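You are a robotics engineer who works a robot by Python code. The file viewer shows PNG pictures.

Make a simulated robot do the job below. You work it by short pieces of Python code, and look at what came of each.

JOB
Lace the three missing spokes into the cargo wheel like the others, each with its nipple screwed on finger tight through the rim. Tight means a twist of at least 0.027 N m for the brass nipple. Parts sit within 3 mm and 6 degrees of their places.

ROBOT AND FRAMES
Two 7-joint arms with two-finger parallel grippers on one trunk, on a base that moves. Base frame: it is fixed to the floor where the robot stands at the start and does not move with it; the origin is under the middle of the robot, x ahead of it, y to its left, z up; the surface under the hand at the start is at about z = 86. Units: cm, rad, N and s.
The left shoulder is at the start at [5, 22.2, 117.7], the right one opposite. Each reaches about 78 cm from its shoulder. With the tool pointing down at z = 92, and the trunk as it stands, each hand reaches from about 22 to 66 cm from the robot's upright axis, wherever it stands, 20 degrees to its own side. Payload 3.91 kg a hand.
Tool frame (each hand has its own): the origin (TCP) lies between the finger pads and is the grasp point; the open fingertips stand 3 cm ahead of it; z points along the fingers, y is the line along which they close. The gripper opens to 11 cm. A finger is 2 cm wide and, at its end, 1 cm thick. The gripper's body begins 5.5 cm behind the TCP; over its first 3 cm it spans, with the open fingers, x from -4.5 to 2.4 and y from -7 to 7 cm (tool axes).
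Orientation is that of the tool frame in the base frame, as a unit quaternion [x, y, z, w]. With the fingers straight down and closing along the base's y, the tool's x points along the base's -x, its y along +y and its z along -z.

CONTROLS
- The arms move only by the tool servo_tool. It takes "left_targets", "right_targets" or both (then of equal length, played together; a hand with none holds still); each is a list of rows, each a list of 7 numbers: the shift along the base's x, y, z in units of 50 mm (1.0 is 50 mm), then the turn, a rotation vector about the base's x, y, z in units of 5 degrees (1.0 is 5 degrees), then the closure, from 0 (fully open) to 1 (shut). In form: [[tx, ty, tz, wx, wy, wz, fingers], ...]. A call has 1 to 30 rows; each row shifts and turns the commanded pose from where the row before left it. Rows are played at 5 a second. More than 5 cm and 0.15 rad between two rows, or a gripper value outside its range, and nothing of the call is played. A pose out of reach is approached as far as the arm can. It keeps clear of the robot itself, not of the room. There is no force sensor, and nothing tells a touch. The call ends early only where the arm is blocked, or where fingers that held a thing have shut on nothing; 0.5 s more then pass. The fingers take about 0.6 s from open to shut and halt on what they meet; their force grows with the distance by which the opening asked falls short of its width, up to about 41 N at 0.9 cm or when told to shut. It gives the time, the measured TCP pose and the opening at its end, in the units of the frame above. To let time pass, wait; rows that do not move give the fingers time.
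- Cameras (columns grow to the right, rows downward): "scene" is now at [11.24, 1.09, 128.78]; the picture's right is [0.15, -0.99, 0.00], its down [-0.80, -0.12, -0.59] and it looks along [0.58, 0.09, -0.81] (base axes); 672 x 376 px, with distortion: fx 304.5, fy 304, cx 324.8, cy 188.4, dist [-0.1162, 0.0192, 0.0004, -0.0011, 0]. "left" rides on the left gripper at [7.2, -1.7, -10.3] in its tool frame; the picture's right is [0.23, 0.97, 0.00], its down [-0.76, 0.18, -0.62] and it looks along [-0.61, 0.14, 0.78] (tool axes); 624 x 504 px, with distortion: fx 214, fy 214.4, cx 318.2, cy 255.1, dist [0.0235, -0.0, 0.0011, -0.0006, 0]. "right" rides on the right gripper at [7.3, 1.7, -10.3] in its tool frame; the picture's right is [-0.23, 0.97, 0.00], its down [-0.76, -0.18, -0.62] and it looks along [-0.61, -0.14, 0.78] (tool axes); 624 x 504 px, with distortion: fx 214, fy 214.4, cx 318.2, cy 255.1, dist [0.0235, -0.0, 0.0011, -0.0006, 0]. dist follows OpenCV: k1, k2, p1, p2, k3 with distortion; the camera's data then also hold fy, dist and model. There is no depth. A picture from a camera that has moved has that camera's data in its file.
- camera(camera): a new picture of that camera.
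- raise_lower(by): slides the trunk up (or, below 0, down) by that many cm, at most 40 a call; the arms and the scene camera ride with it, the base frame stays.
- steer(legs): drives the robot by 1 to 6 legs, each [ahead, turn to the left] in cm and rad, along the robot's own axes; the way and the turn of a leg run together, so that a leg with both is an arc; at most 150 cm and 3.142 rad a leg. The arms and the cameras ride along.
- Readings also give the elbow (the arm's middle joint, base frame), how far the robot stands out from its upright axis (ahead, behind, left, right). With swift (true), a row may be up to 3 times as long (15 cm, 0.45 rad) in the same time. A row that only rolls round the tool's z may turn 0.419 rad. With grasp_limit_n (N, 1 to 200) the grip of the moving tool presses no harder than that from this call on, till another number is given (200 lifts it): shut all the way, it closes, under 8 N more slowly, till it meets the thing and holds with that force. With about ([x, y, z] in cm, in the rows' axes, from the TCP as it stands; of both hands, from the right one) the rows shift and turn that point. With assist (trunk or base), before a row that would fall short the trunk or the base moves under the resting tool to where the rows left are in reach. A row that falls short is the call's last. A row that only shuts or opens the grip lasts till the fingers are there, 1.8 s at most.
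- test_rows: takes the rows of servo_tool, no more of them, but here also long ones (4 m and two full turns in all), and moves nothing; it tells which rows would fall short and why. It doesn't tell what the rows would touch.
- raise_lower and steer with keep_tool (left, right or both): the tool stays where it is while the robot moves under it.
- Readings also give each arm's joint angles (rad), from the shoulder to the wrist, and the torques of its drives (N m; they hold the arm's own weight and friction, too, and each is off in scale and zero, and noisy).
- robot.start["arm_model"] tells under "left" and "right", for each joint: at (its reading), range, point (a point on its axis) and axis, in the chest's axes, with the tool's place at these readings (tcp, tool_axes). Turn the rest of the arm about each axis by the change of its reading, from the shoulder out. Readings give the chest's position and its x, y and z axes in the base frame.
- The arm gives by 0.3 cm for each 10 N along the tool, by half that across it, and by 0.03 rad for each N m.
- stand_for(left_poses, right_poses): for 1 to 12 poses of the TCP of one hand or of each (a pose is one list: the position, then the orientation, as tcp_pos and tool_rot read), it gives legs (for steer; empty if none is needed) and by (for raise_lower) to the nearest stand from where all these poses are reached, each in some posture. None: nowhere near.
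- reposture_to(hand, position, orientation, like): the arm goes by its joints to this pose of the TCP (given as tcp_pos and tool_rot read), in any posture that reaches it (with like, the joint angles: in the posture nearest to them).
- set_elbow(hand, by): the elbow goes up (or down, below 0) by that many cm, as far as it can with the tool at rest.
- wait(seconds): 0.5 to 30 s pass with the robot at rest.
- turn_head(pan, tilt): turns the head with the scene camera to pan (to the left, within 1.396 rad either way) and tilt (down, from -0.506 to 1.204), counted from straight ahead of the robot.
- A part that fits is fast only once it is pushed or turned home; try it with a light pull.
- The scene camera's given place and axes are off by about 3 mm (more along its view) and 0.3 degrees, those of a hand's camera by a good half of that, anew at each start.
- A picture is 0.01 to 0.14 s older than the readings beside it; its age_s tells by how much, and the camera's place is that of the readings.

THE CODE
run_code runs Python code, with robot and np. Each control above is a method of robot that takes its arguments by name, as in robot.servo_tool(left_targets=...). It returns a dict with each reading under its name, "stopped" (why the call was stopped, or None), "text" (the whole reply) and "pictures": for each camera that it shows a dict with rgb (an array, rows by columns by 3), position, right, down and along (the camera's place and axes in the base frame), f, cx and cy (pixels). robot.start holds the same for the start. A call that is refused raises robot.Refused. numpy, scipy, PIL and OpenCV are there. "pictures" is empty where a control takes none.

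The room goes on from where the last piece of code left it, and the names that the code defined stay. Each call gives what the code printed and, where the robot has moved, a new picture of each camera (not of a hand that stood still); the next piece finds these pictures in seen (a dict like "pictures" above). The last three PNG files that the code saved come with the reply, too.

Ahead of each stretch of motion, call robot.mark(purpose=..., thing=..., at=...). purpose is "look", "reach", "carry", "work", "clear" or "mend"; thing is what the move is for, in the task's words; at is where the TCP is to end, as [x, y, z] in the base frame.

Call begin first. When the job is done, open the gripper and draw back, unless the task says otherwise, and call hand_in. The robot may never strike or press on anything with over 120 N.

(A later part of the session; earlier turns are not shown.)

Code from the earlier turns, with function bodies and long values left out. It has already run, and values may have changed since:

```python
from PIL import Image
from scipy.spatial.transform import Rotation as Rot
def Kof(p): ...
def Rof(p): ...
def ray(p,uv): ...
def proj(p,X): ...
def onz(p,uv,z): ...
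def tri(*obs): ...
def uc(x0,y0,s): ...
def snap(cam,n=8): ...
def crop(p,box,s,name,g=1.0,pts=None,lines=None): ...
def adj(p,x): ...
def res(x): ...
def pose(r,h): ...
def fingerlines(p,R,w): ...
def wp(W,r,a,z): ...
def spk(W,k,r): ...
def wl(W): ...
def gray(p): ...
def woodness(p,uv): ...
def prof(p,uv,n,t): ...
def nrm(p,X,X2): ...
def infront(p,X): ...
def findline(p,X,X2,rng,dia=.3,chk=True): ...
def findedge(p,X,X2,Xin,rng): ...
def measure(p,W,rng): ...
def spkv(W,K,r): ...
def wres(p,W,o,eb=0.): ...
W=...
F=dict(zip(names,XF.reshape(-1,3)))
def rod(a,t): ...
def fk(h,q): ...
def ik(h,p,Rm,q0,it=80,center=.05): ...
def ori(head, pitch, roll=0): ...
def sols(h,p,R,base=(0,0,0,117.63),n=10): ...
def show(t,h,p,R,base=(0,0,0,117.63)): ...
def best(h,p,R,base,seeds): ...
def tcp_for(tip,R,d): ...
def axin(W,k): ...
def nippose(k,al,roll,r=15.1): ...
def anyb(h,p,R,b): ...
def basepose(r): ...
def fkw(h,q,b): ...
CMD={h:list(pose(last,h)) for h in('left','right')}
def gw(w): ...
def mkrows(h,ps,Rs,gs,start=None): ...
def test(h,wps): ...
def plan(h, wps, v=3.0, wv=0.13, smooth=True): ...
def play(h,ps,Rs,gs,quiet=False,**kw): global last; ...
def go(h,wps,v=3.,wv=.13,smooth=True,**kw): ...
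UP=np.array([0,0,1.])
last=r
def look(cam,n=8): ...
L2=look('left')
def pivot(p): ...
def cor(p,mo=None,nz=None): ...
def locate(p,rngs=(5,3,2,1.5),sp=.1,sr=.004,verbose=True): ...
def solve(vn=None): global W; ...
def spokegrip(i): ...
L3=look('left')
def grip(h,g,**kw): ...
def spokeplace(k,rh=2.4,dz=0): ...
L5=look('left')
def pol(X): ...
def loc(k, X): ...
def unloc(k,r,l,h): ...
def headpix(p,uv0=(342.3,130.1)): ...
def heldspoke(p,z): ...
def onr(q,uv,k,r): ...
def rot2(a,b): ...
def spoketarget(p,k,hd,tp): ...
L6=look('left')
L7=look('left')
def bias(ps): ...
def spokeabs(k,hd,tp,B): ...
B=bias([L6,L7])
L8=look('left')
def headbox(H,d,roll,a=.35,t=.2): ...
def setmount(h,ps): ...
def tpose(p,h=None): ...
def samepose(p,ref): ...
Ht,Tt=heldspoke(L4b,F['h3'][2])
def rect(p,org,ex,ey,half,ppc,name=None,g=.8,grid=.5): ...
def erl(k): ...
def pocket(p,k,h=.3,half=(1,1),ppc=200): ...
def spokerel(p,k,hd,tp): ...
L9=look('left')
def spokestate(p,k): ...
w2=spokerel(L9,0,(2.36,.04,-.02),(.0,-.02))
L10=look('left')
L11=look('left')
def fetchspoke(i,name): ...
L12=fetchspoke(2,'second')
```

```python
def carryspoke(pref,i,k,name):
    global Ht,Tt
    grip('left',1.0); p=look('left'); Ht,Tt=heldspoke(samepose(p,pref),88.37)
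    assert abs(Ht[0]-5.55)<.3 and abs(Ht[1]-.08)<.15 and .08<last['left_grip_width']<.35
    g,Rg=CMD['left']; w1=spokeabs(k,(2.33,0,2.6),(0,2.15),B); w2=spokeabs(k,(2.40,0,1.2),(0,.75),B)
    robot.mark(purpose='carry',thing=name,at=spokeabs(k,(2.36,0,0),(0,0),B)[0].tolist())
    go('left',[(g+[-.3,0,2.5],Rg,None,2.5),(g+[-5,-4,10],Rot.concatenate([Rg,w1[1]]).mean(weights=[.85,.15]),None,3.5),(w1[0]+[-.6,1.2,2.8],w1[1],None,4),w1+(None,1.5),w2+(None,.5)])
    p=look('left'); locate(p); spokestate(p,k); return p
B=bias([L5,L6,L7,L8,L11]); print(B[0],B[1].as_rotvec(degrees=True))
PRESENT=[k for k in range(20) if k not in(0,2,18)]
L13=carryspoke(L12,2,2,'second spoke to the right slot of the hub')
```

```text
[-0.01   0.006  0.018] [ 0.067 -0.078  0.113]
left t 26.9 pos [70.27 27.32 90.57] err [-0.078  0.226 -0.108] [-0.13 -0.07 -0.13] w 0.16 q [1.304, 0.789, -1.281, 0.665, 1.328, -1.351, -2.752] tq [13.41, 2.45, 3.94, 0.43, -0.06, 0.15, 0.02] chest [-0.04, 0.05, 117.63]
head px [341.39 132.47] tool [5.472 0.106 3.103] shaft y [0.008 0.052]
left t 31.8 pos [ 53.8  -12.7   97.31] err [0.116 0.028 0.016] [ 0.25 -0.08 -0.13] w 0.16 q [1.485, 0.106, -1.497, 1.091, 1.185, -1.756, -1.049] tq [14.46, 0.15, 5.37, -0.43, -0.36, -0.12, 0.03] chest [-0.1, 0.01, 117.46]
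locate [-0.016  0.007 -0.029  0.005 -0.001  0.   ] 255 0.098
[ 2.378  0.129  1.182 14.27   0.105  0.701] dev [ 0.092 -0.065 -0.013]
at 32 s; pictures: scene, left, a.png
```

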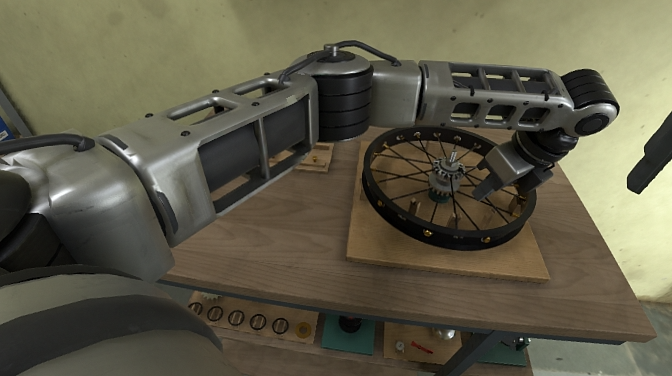

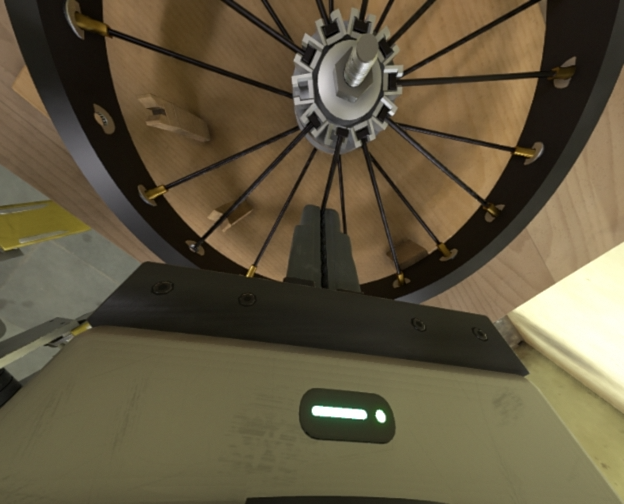

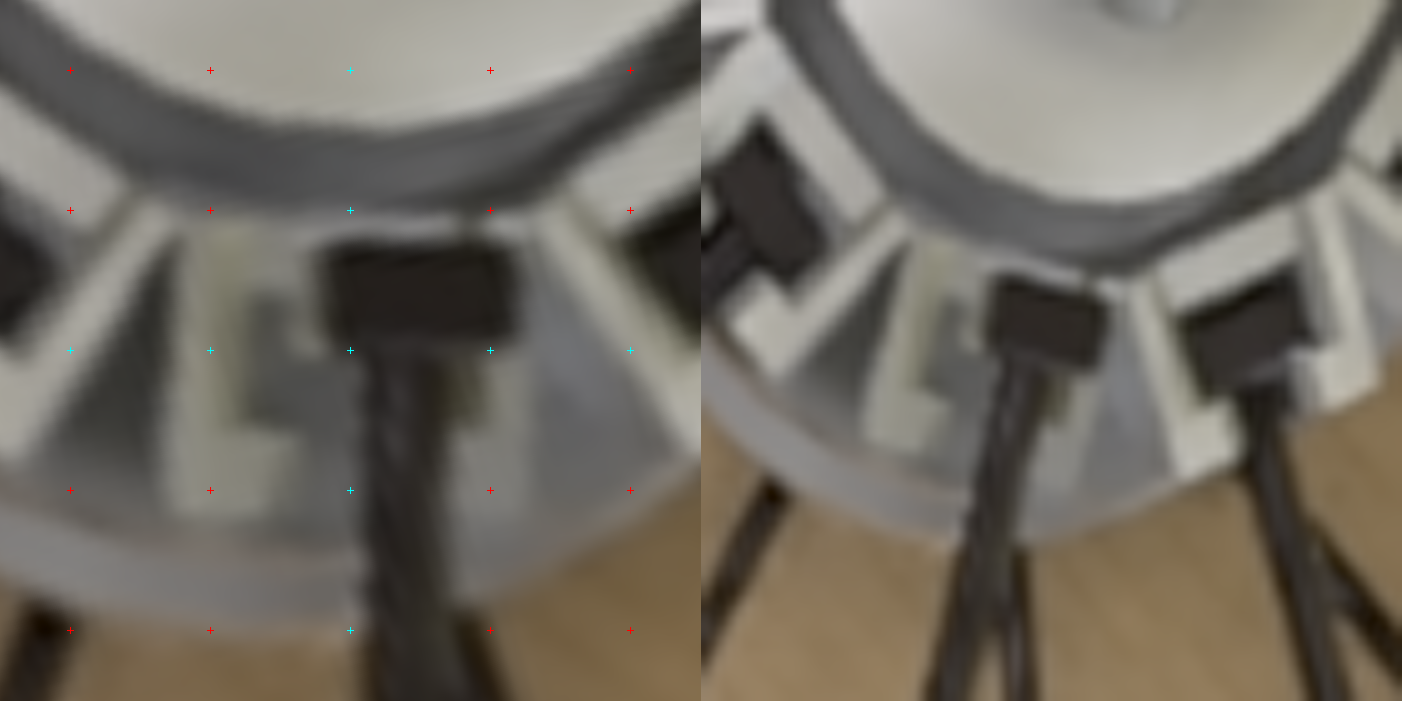

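```python
w2=spokerel(L13,2,(2.48,.01,.88),(.01,.48))
go('left',[w2+(None,.13)],smooth=False)
L14=look('left'); locate(L14); spokestate(L14,2)
```

```text
left t 32.9 pos [ 53.59 -12.83  96.88] err [ 0.049 -0.109 -0.138] [ 0.21  0.16 -0.27] w 0.16 q [1.478, 0.108, -1.496, 1.093, 1.189, -1.752, -1.049] tq [15.27, 0.48, 5.47, 0.43, -0.35, -0.27, 0.02] chest [-0.1, 0.0, 117.46]
locate [-0.042 -0.052 -0.184  0.002 -0.    -0.002] 242 0.096
[ 2.517  0.035  0.83  14.426 -0.006  0.443] dev [ 0.077 -0.101 -0.062]
at 33 s; pictures: scene, left, a.png
```

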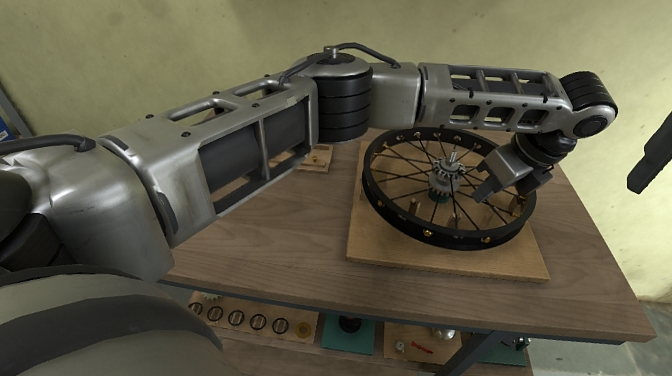

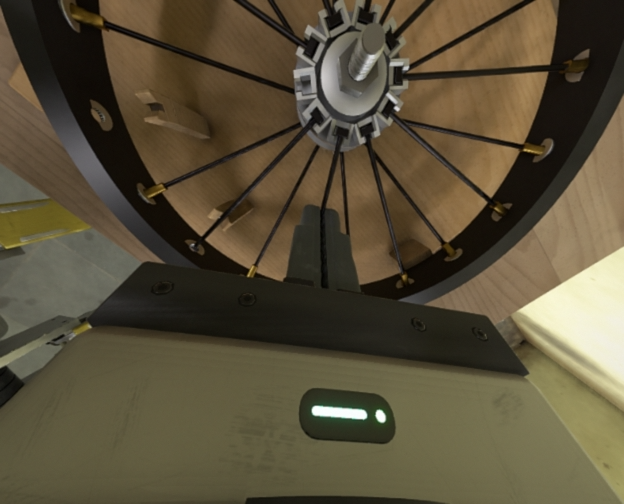

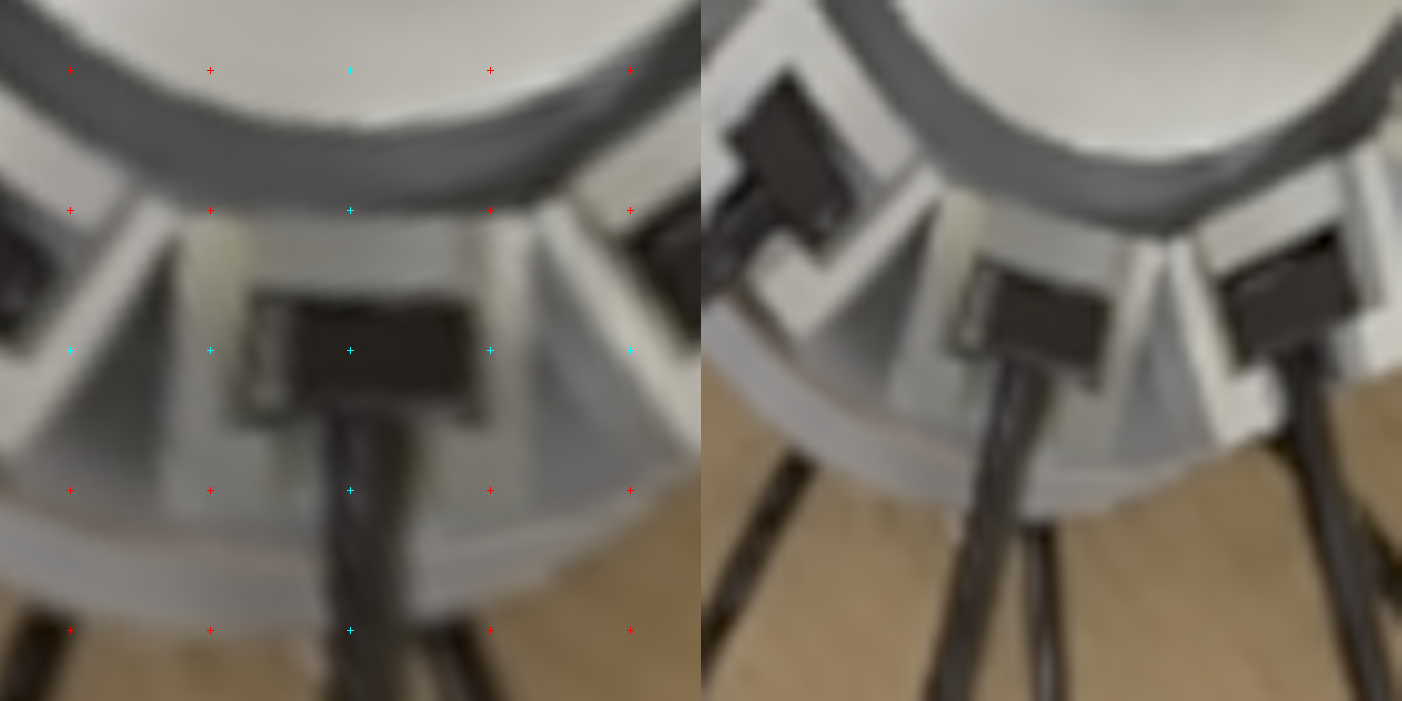

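```python
w1=spokerel(L14,2,(2.48,-.005,.7),(0,.36)); w2=spokerel(L14,2,(2.39,0,.04),(0,.04))
go('left',[w1+(None,.12),w2+(None,.17)],smooth=False)
L15=look('left'); locate(L15); spokestate(L15,2)
```

```text
left t 34.0 pos [ 53.73 -12.56  96.45] err [0.082 0.03  0.009] [-0.04  0.12 -0.11] w 0.16 q [1.463, 0.126, -1.48, 1.098, 1.196, -1.733, -1.051] tq [13.56, 0.69, 4.84, -0.2, 0.0, -0.55, 0.01] chest [-0.09, -0.01, 117.46]
locate [ 0.046 -0.064 -0.067  0.004 -0.002 -0.001] 229 0.099
[ 2.384 -0.01   0.051 14.361  0.025  0.091] dev [ 0.08  -0.089 -0.031]
at 34 s; pictures: scene, left, a.png
```

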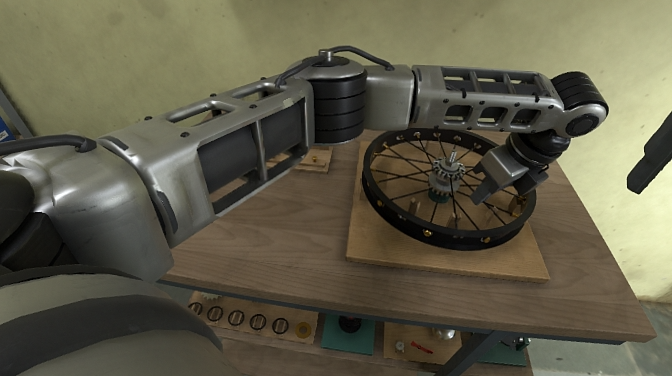

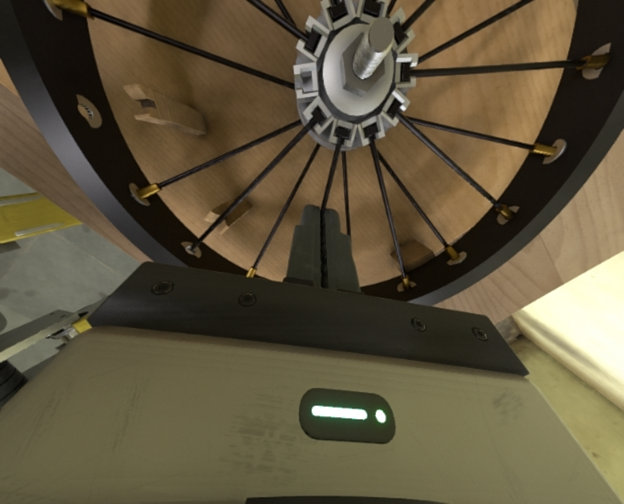

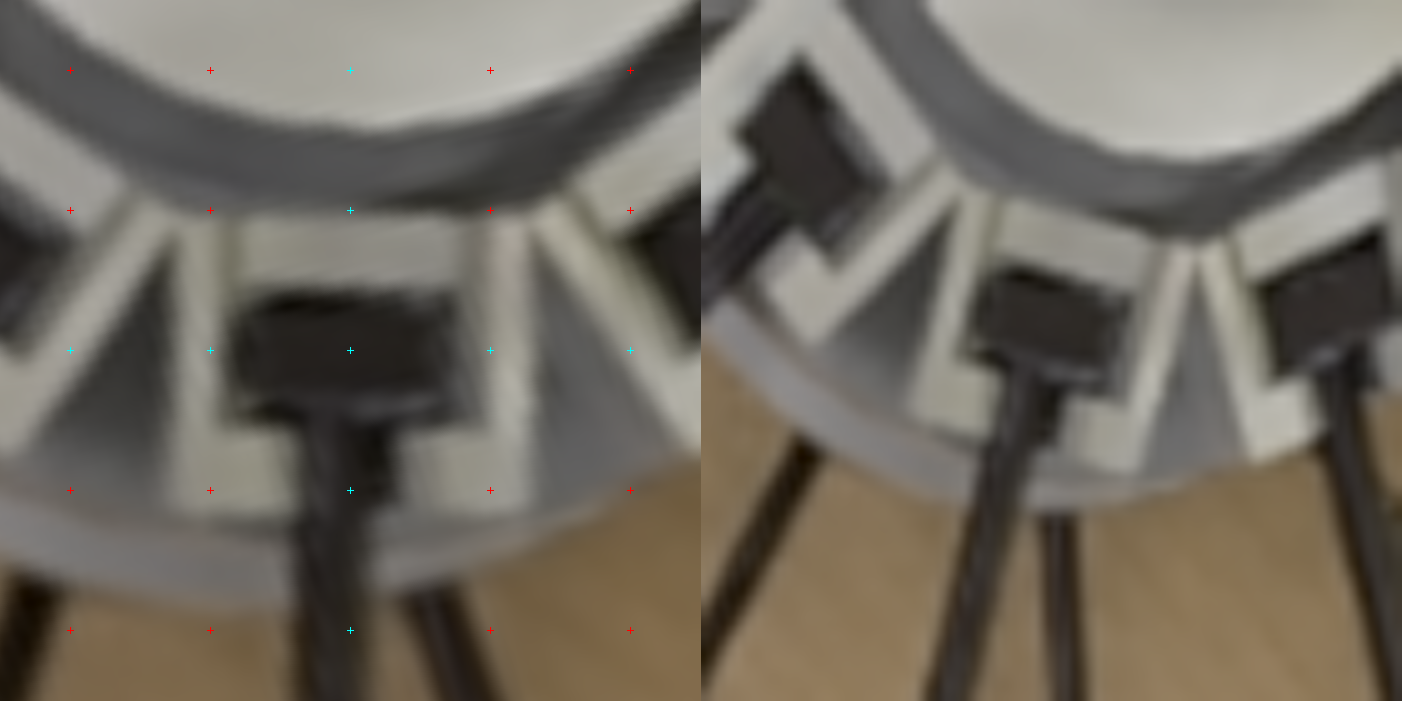

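```python
robot.mark(purpose='clear',thing='second spoke in the right slot',at=CMD['left'][0].tolist())
grip('left',gw(2.2))
L16=look('left'); locate(L16); spokestate(L16,2)
crop(cor(L16),(170,90,410,290),5,'b.png',.7,lines=[spk(W,k,np.linspace(2.36,14.3,9)) for k in(0,2)])
Image.fromarray(np.hstack([crop(L16,(65,85,125,145),10,None,.6),crop(L16,(165,215,225,275),10,None,.6)])).save('c.png')
```

```text
left t 34.6 pos [ 53.68 -12.53  96.33] err [ 0.032  0.06  -0.111] [-0.06  0.11 -0.01] w 2.14 q [1.461, 0.131, -1.48, 1.105, 1.196, -1.733, -1.049] tq [14.9, -0.44, 5.62, -0.24, -0.25, -0.19, 0.01] chest [-0.1, 0.01, 117.46]
locate [-0.012  0.002 -0.053  0.003 -0.002 -0.001] 210 0.097
[ 2.296 -0.138  0.013 14.274 -0.098  0.061] dev [ 0.052  0.062 -0.052]
at 35 s; pictures: scene, left, a.png, b.png, c.png
```

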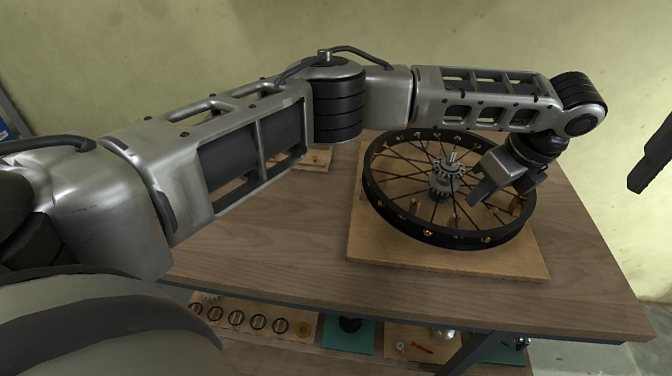

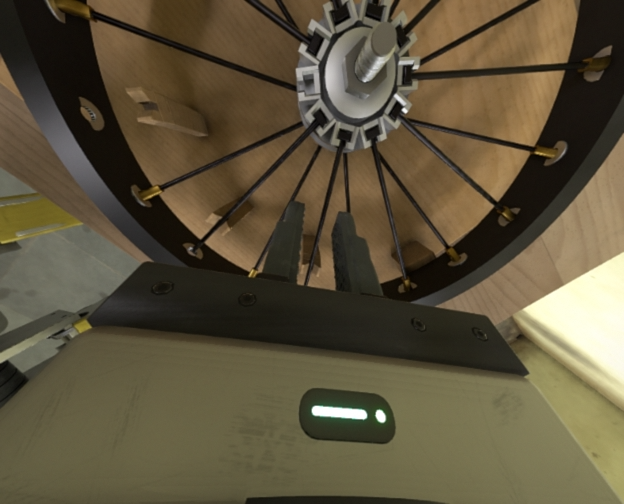

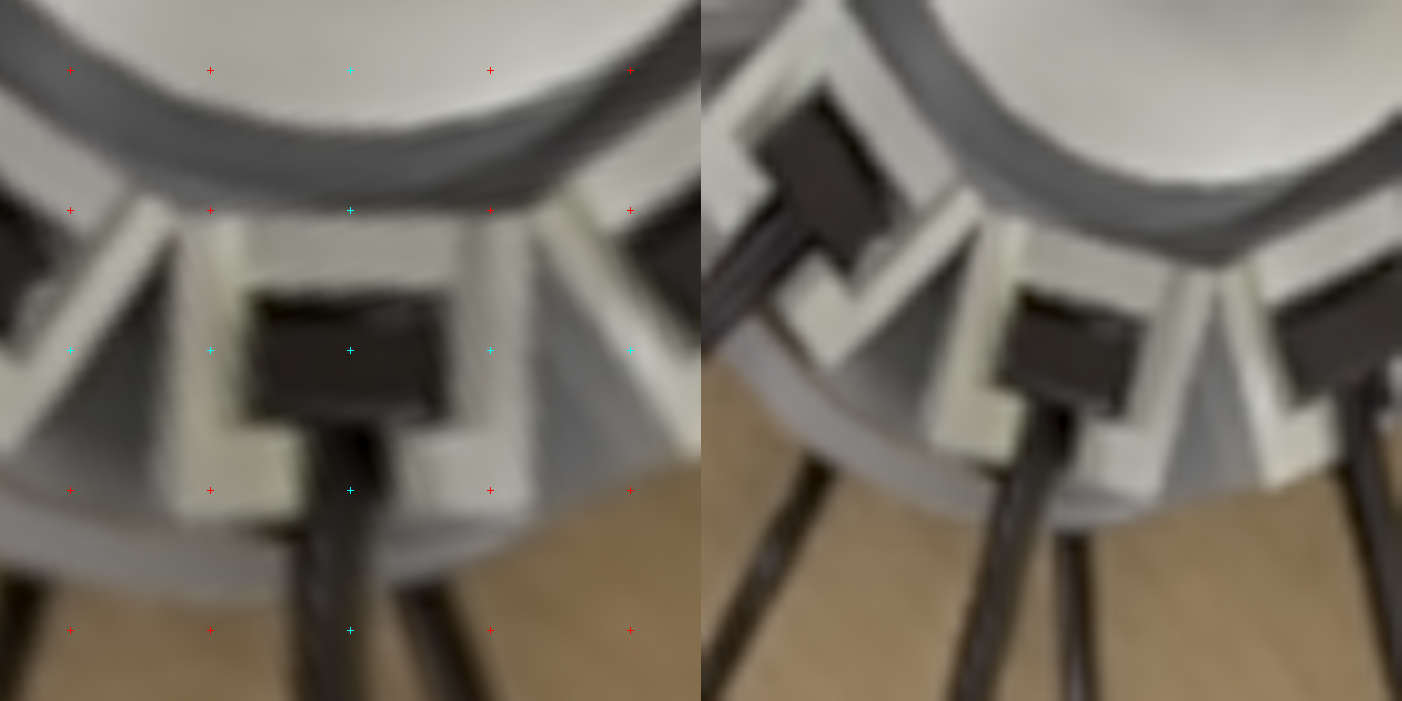

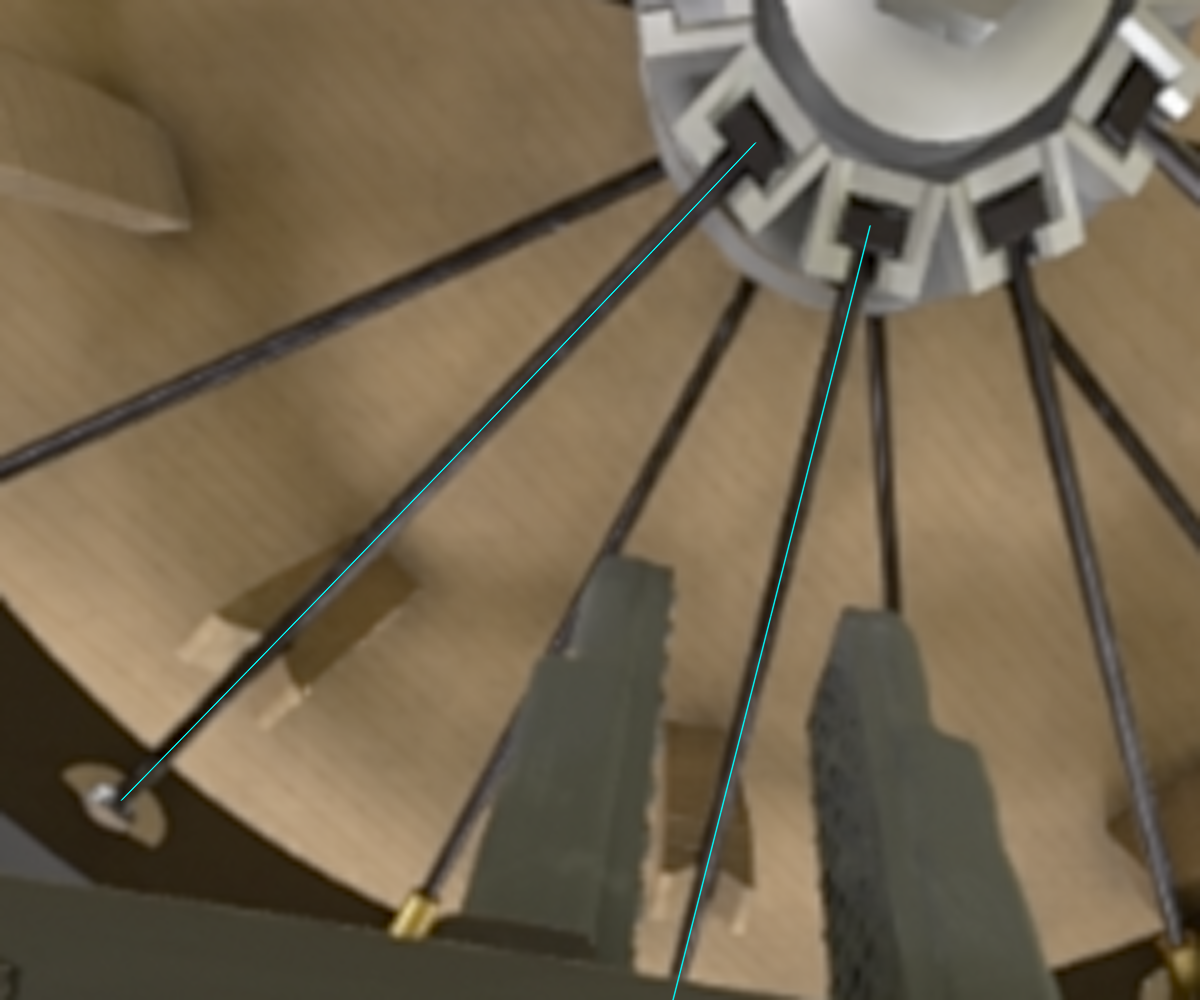

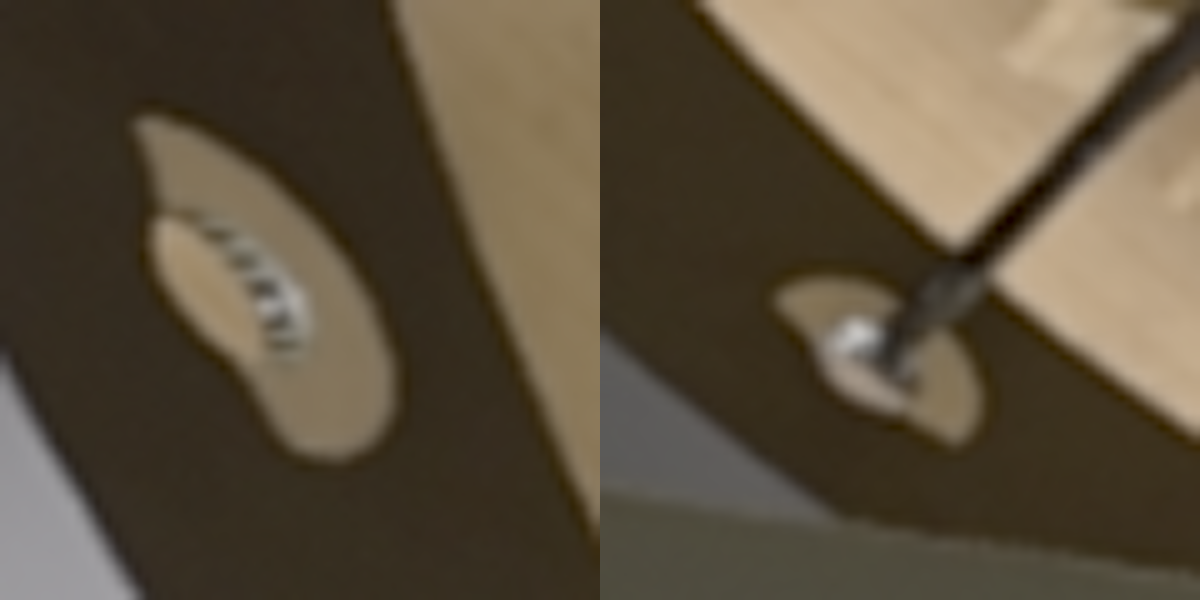

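```python
L17=fetchspoke(1,'third')
```

```text
left t 39.3 pos [69.56 31.76 90.8 ] err [ 0.071 -0.04   0.122] [ 0.07 -0.06  0.1 ] w 2.47 q [1.307, 0.878, -1.33, 0.677, 1.391, -1.33, -2.82] tq [12.41, 3.67, 4.25, 0.73, -0.17, 0.17, 0.05] chest [0.06, -0.03, 117.86]
at 39 s; pictures: scene, left, a.png
```

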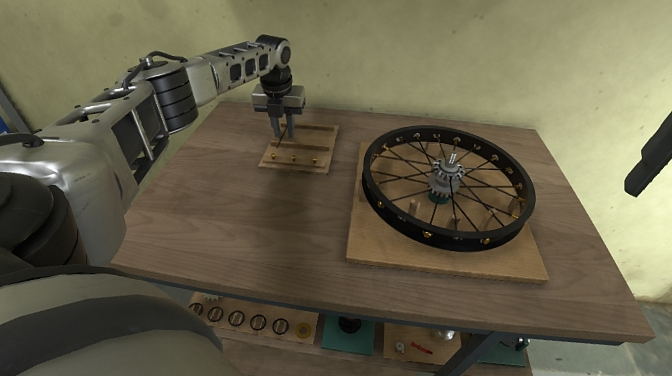

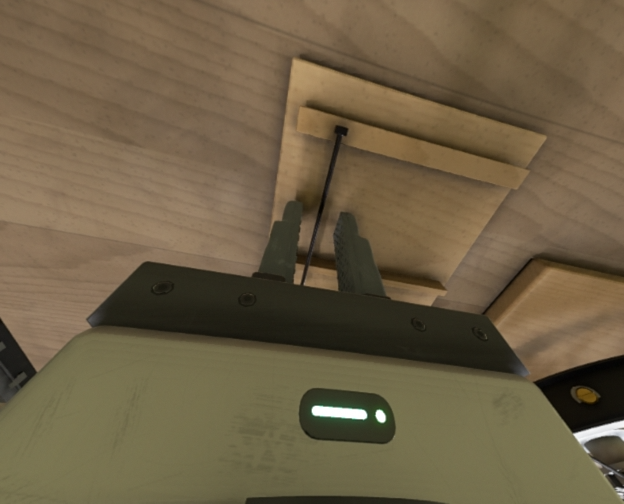

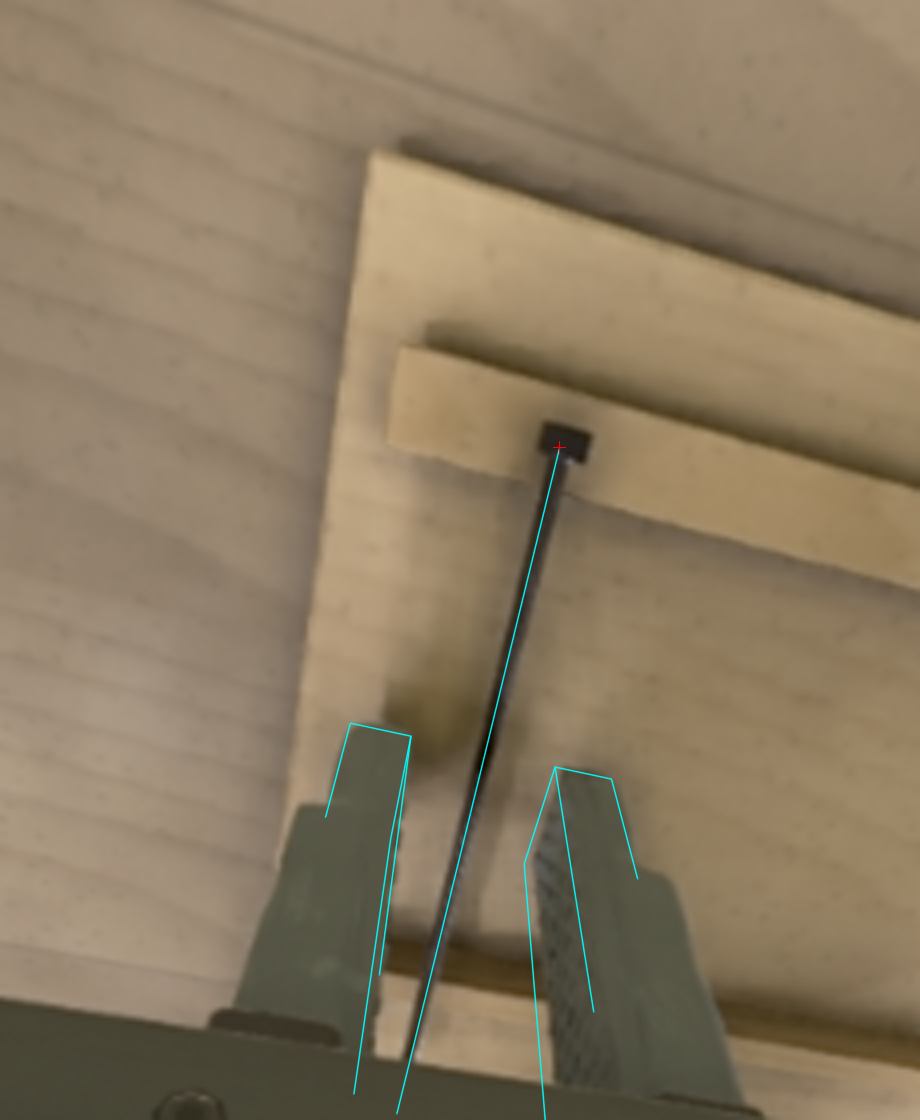

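```python
L18=carryspoke(L17,1,-2,'third spoke to the left slot of the hub')
```

```text
left t 39.9 pos [69.56 31.79 90.81] err [ 0.071 -0.01   0.132] [ 0.07 -0.06  0.1 ] w 0.17 q [1.307, 0.878, -1.33, 0.677, 1.391, -1.33, -2.82] tq [12.66, 3.35, 4.04, 0.01, -0.13, 0.13, 0.0] chest [0.06, -0.03, 117.86]
head px [341.28  130.798] tool [5.527 0.096 3.246] shaft y [0.001 0.068]
left t 44.6 pos [51.95 -2.68 97.5 ] err [-0.022  0.065  0.085] [0.02 0.14 0.14] w 0.17 q [1.433, 0.71, -1.452, 1.801, 1.21, -1.438, -2.159] tq [11.91, 0.24, 6.47, -0.11, -0.4, 0.26, -0.06] chest [0.06, -0.04, 117.21]
locate [ 0.001 -0.036 -0.137  0.001 -0.003 -0.   ] 242 0.102
[ 2.35  -0.114  1.203 14.25  -0.078  0.766] dev [0.08  0.074 0.034]
at 45 s; pictures: scene, left, a.png
```

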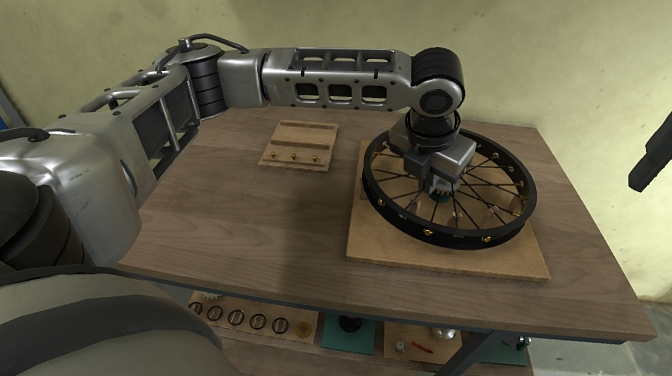

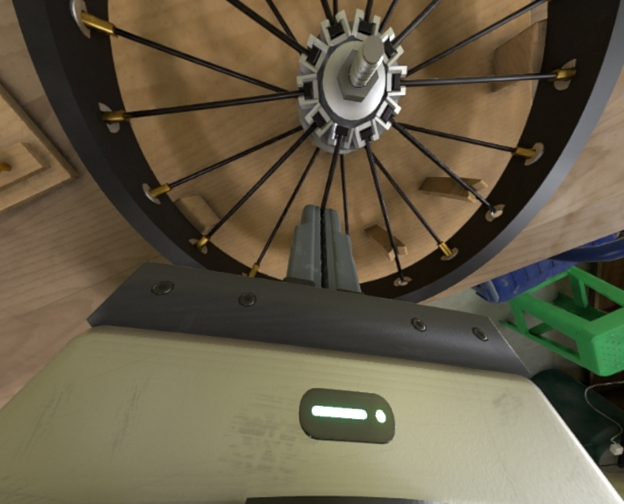

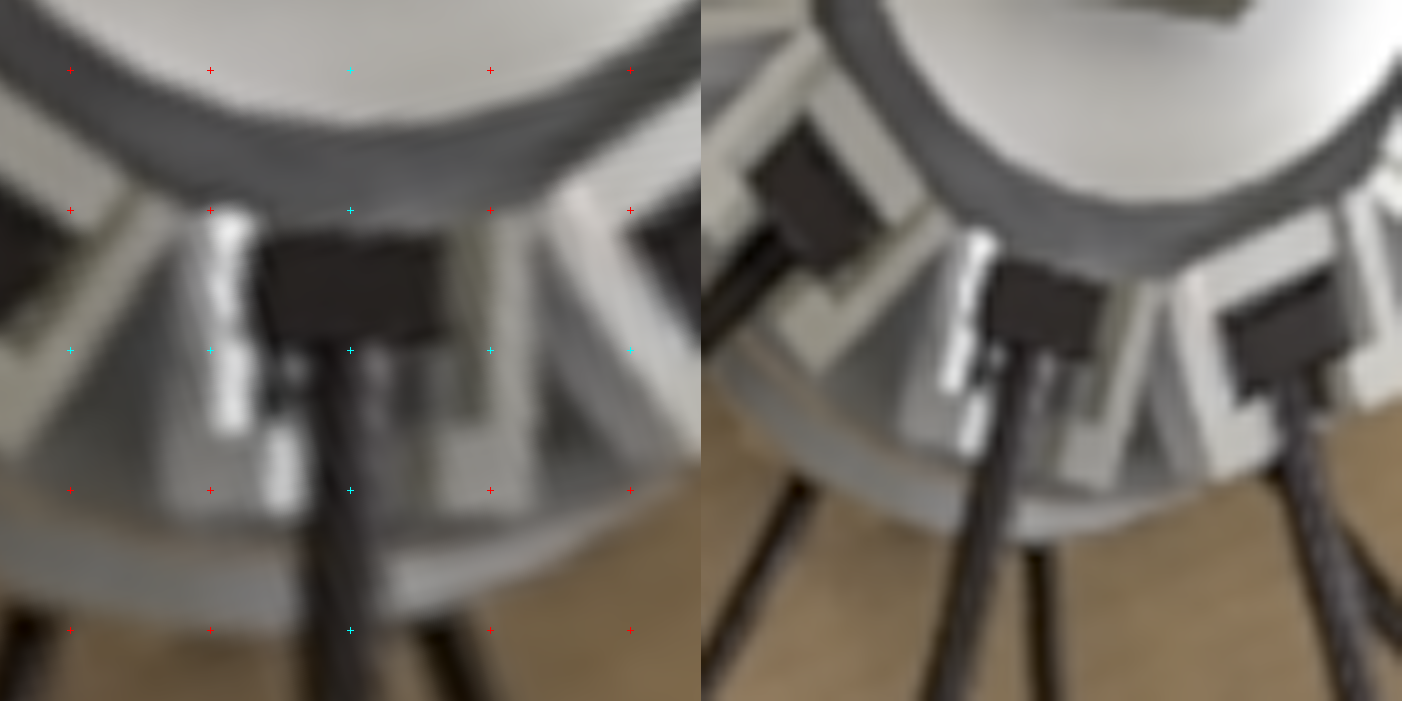

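```python
Ht=Ht+[.015,-.018,-.14]; Tt=Tt+[.015,-.018,-.14]
w2=spokerel(L18,-2,(2.49,.0,.88),(.0,.48))
go('left',[w2+(None,.13)],smooth=False)
L19=look('left'); locate(L19); spokestate(L19,-2)
```

```text
left t 45.4 pos [51.92 -2.76 97.17] err [0.093 0.042 0.216] [-0.08 -0.01  0.31] w 0.17 q [1.426, 0.71, -1.456, 1.806, 1.203, -1.433, -2.154] tq [11.87, 0.41, 6.54, -0.16, -0.42, 0.25, 0.06] chest [0.06, -0.04, 117.21]
locate [ 0.023 -0.038  0.086  0.001 -0.001  0.   ] 227 0.112
[ 2.493 -0.055  0.964 14.394 -0.022  0.531] dev [0.091 0.111 0.1  ]
at 45 s; pictures: scene, left, a.png
```

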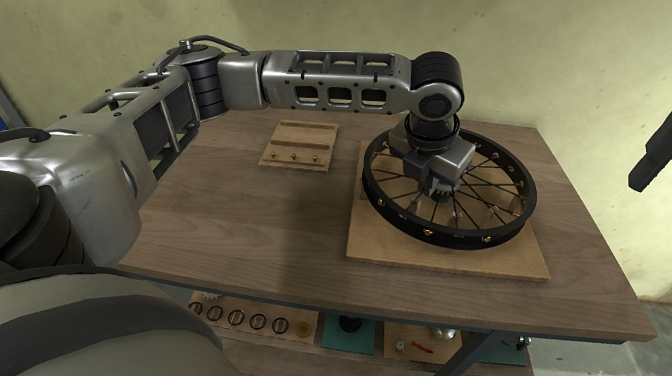

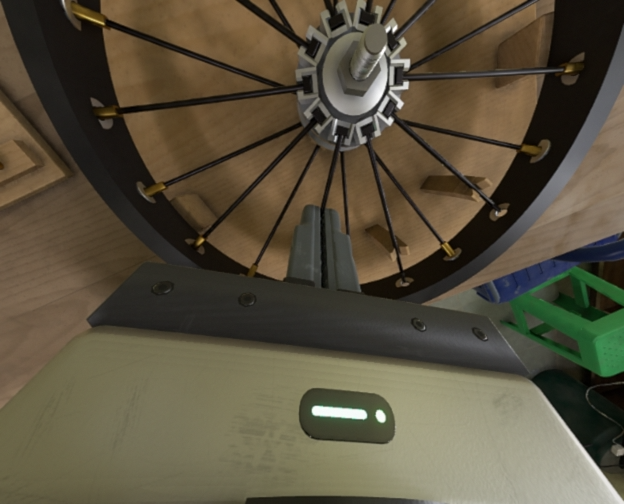

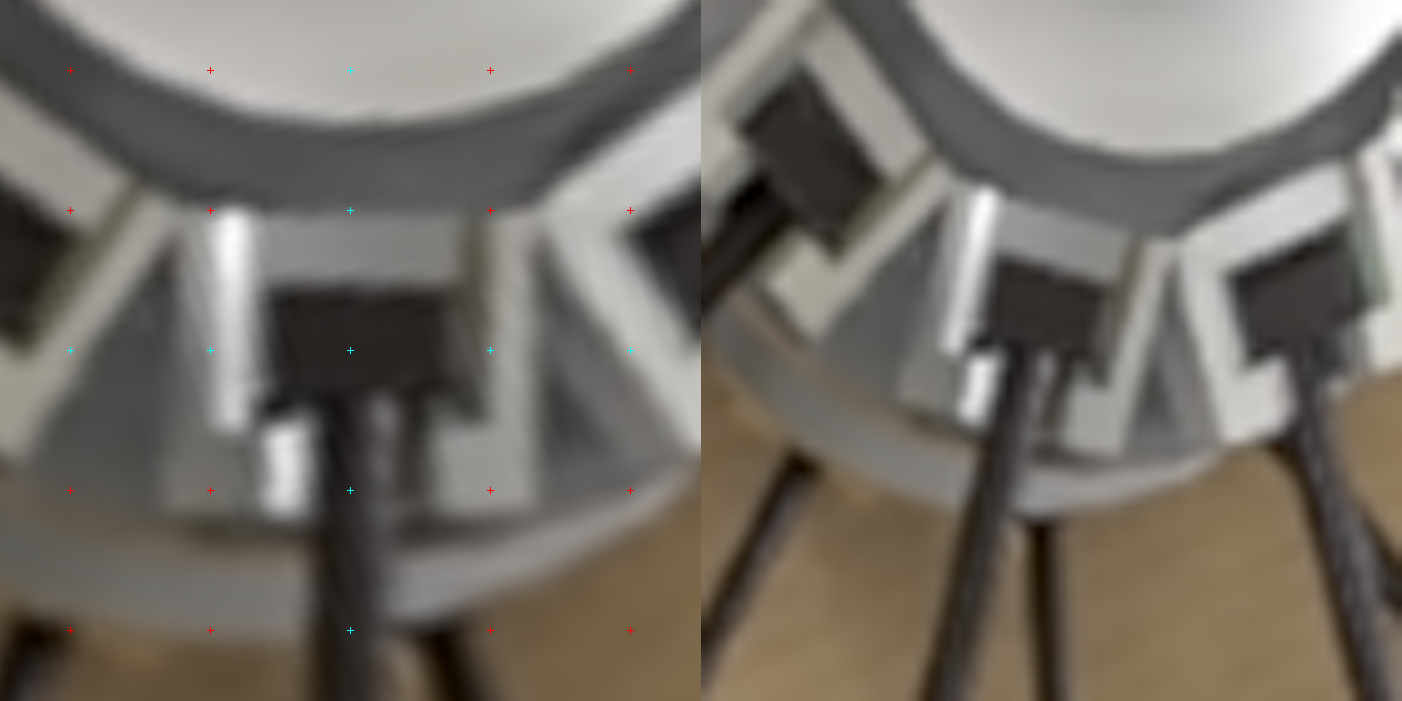

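```python
w1=spokerel(L19,-2,(2.49,.03,.8),(0.02,.42)); w2=spokerel(L19,-2,(2.40,0.02,.08),(0,.07))
go('left',[w1+(None,.09),w2+(None,.17)],smooth=False)
L20=look('left'); locate(L20); spokestate(L20,-2)
```

```text
left t 46.8 pos [51.91 -2.89 96.39] err [-0.019  0.017  0.092] [ 0.01 -0.23  0.3 ] w 0.17 q [1.419, 0.691, -1.461, 1.772, 1.222, -1.443, -2.175] tq [11.48, 0.12, 5.85, 0.61, -0.12, 0.49, 0.0] chest [0.07, -0.03, 117.21]
locate [ 0.041  0.009 -0.025 -0.     0.001  0.001] 214 0.103
[ 2.421  0.064  0.096 14.391  0.049  0.088] dev [0.047 0.07  0.114]
at 47 s; pictures: scene, left, a.png
```

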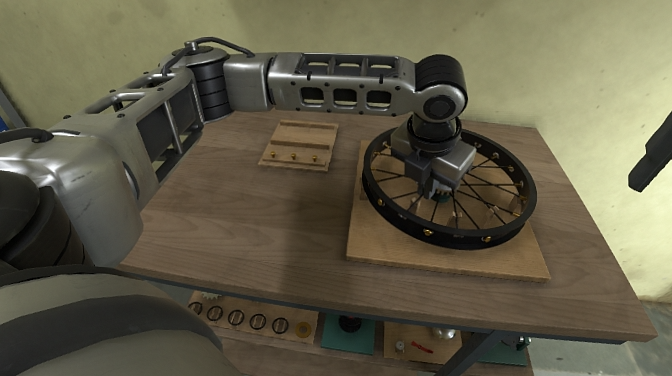

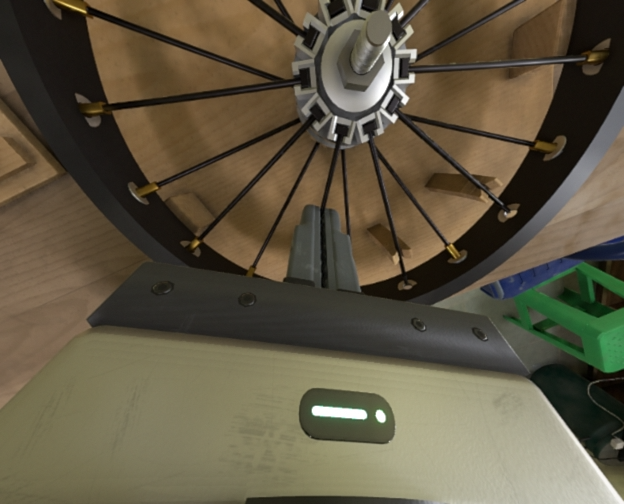

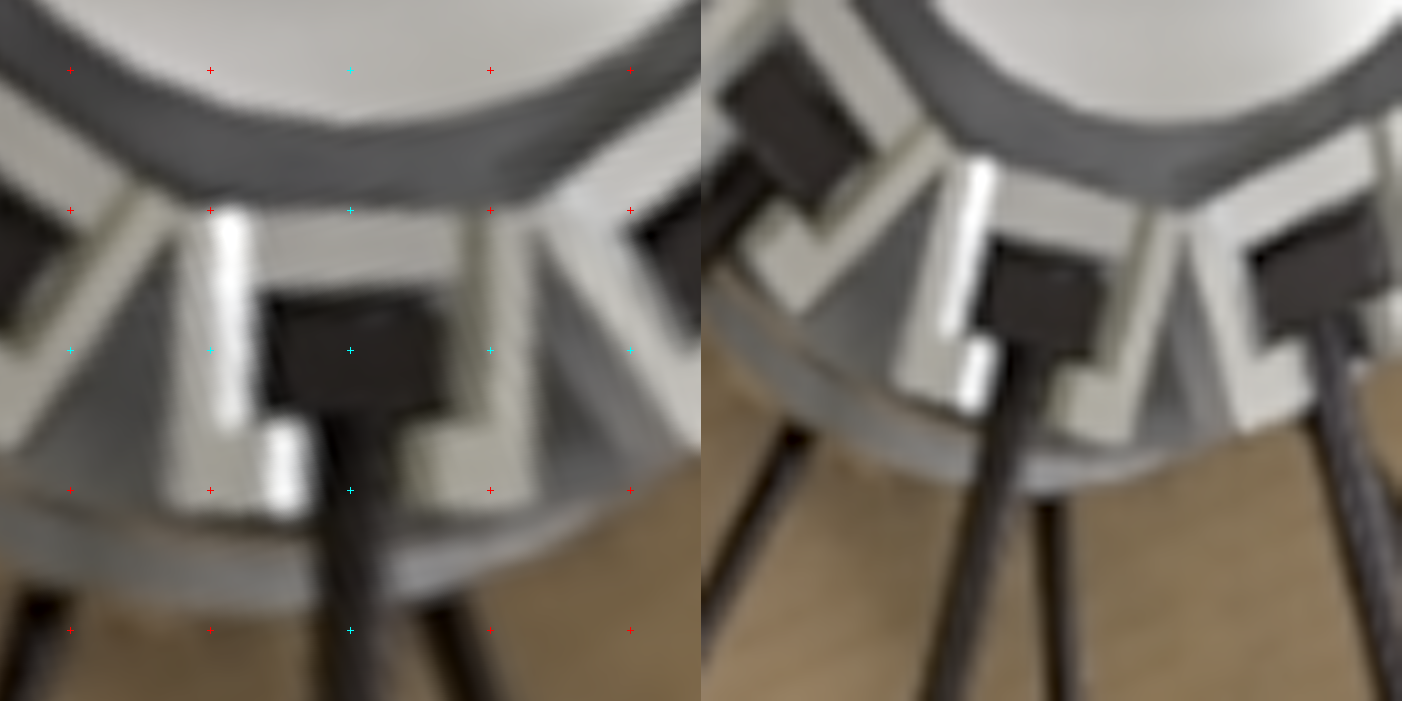

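```python
robot.mark(purpose='clear',thing='third spoke in the left slot',at=CMD['left'][0].tolist())
grip('left',gw(2.4))
L21=look('left'); locate(L21); S21=look('scene')
crop(cor(L21),(270,60,560,300),4.5,'a.png',.7,lines=[spk(W,k,np.linspace(2.36,14.3,9)) for k in(-2,0,2)])
def axview(p,k,r0,half=(1.6,1.0),ppc=200,g=.55):
    X=spk(W,k,r0); ax=-axin(W,k); v=X-cor(p)['position']; e=np.cross(v,ax); e/=np.linalg.norm(e)
    print(k,'view angle to axis',np.degrees(np.arccos(abs(v@ax)/np.linalg.norm(v))).round(1))
    return rect(p,X,ax,e,half,ppc,g=g)
Image.fromarray(np.vstack([np.hstack([axview(L21,-5,14.),axview(L5,-6,14.)]),np.hstack([axview(L2,12,15.),axview(L2,11,15.)])])).save('b.png')
locate(L17,rngs=(3,2)); locate(L12,rngs=(3,2))
def side(p,a0,r,half=(3.2,2.2),ppc=110,g=.35):
    e,l=erl(a0); return rect(p,np.r_[W['cx'],W['cy'],(W['zt']+W['zb'])/2]+r*e,l,-UP,half,ppc,g=g)
Image.fromarray(np.vstack([np.hstack([side(L17,13,15.78),side(L3,12.3,15.78)]),np.hstack([side(L12,12.5,15.78),side(L17,13,15.3)])])).save('c.png')
```

```text
left t 47.4 pos [51.96 -2.8  96.3 ] err [0.031 0.107 0.002] [-0.21  0.04 -0.22] w 2.35 q [1.415, 0.693, -1.459, 1.768, 1.229, -1.436, -2.187] tq [12.57, 0.14, 6.82, 0.27, -0.18, 0.09, 0.02] chest [0.06, -0.04, 117.21]
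locate [ 0.065 -0.07  -0.02   0.001 -0.001  0.   ] 201 0.11
-5 view angle to axis 65.6
-6 view angle to axis 44.6
12 view angle to axis 52.2
11 view angle to axis 57.5
locate [-0.001  0.016 -0.044  0.001 -0.001 -0.   ] 8 0.06
locate [ 0.028  0.033 -0.05  -0.001  0.     0.   ] 11 0.113
at 47 s; pictures: scene, left, a.png, b.png, c.png
```

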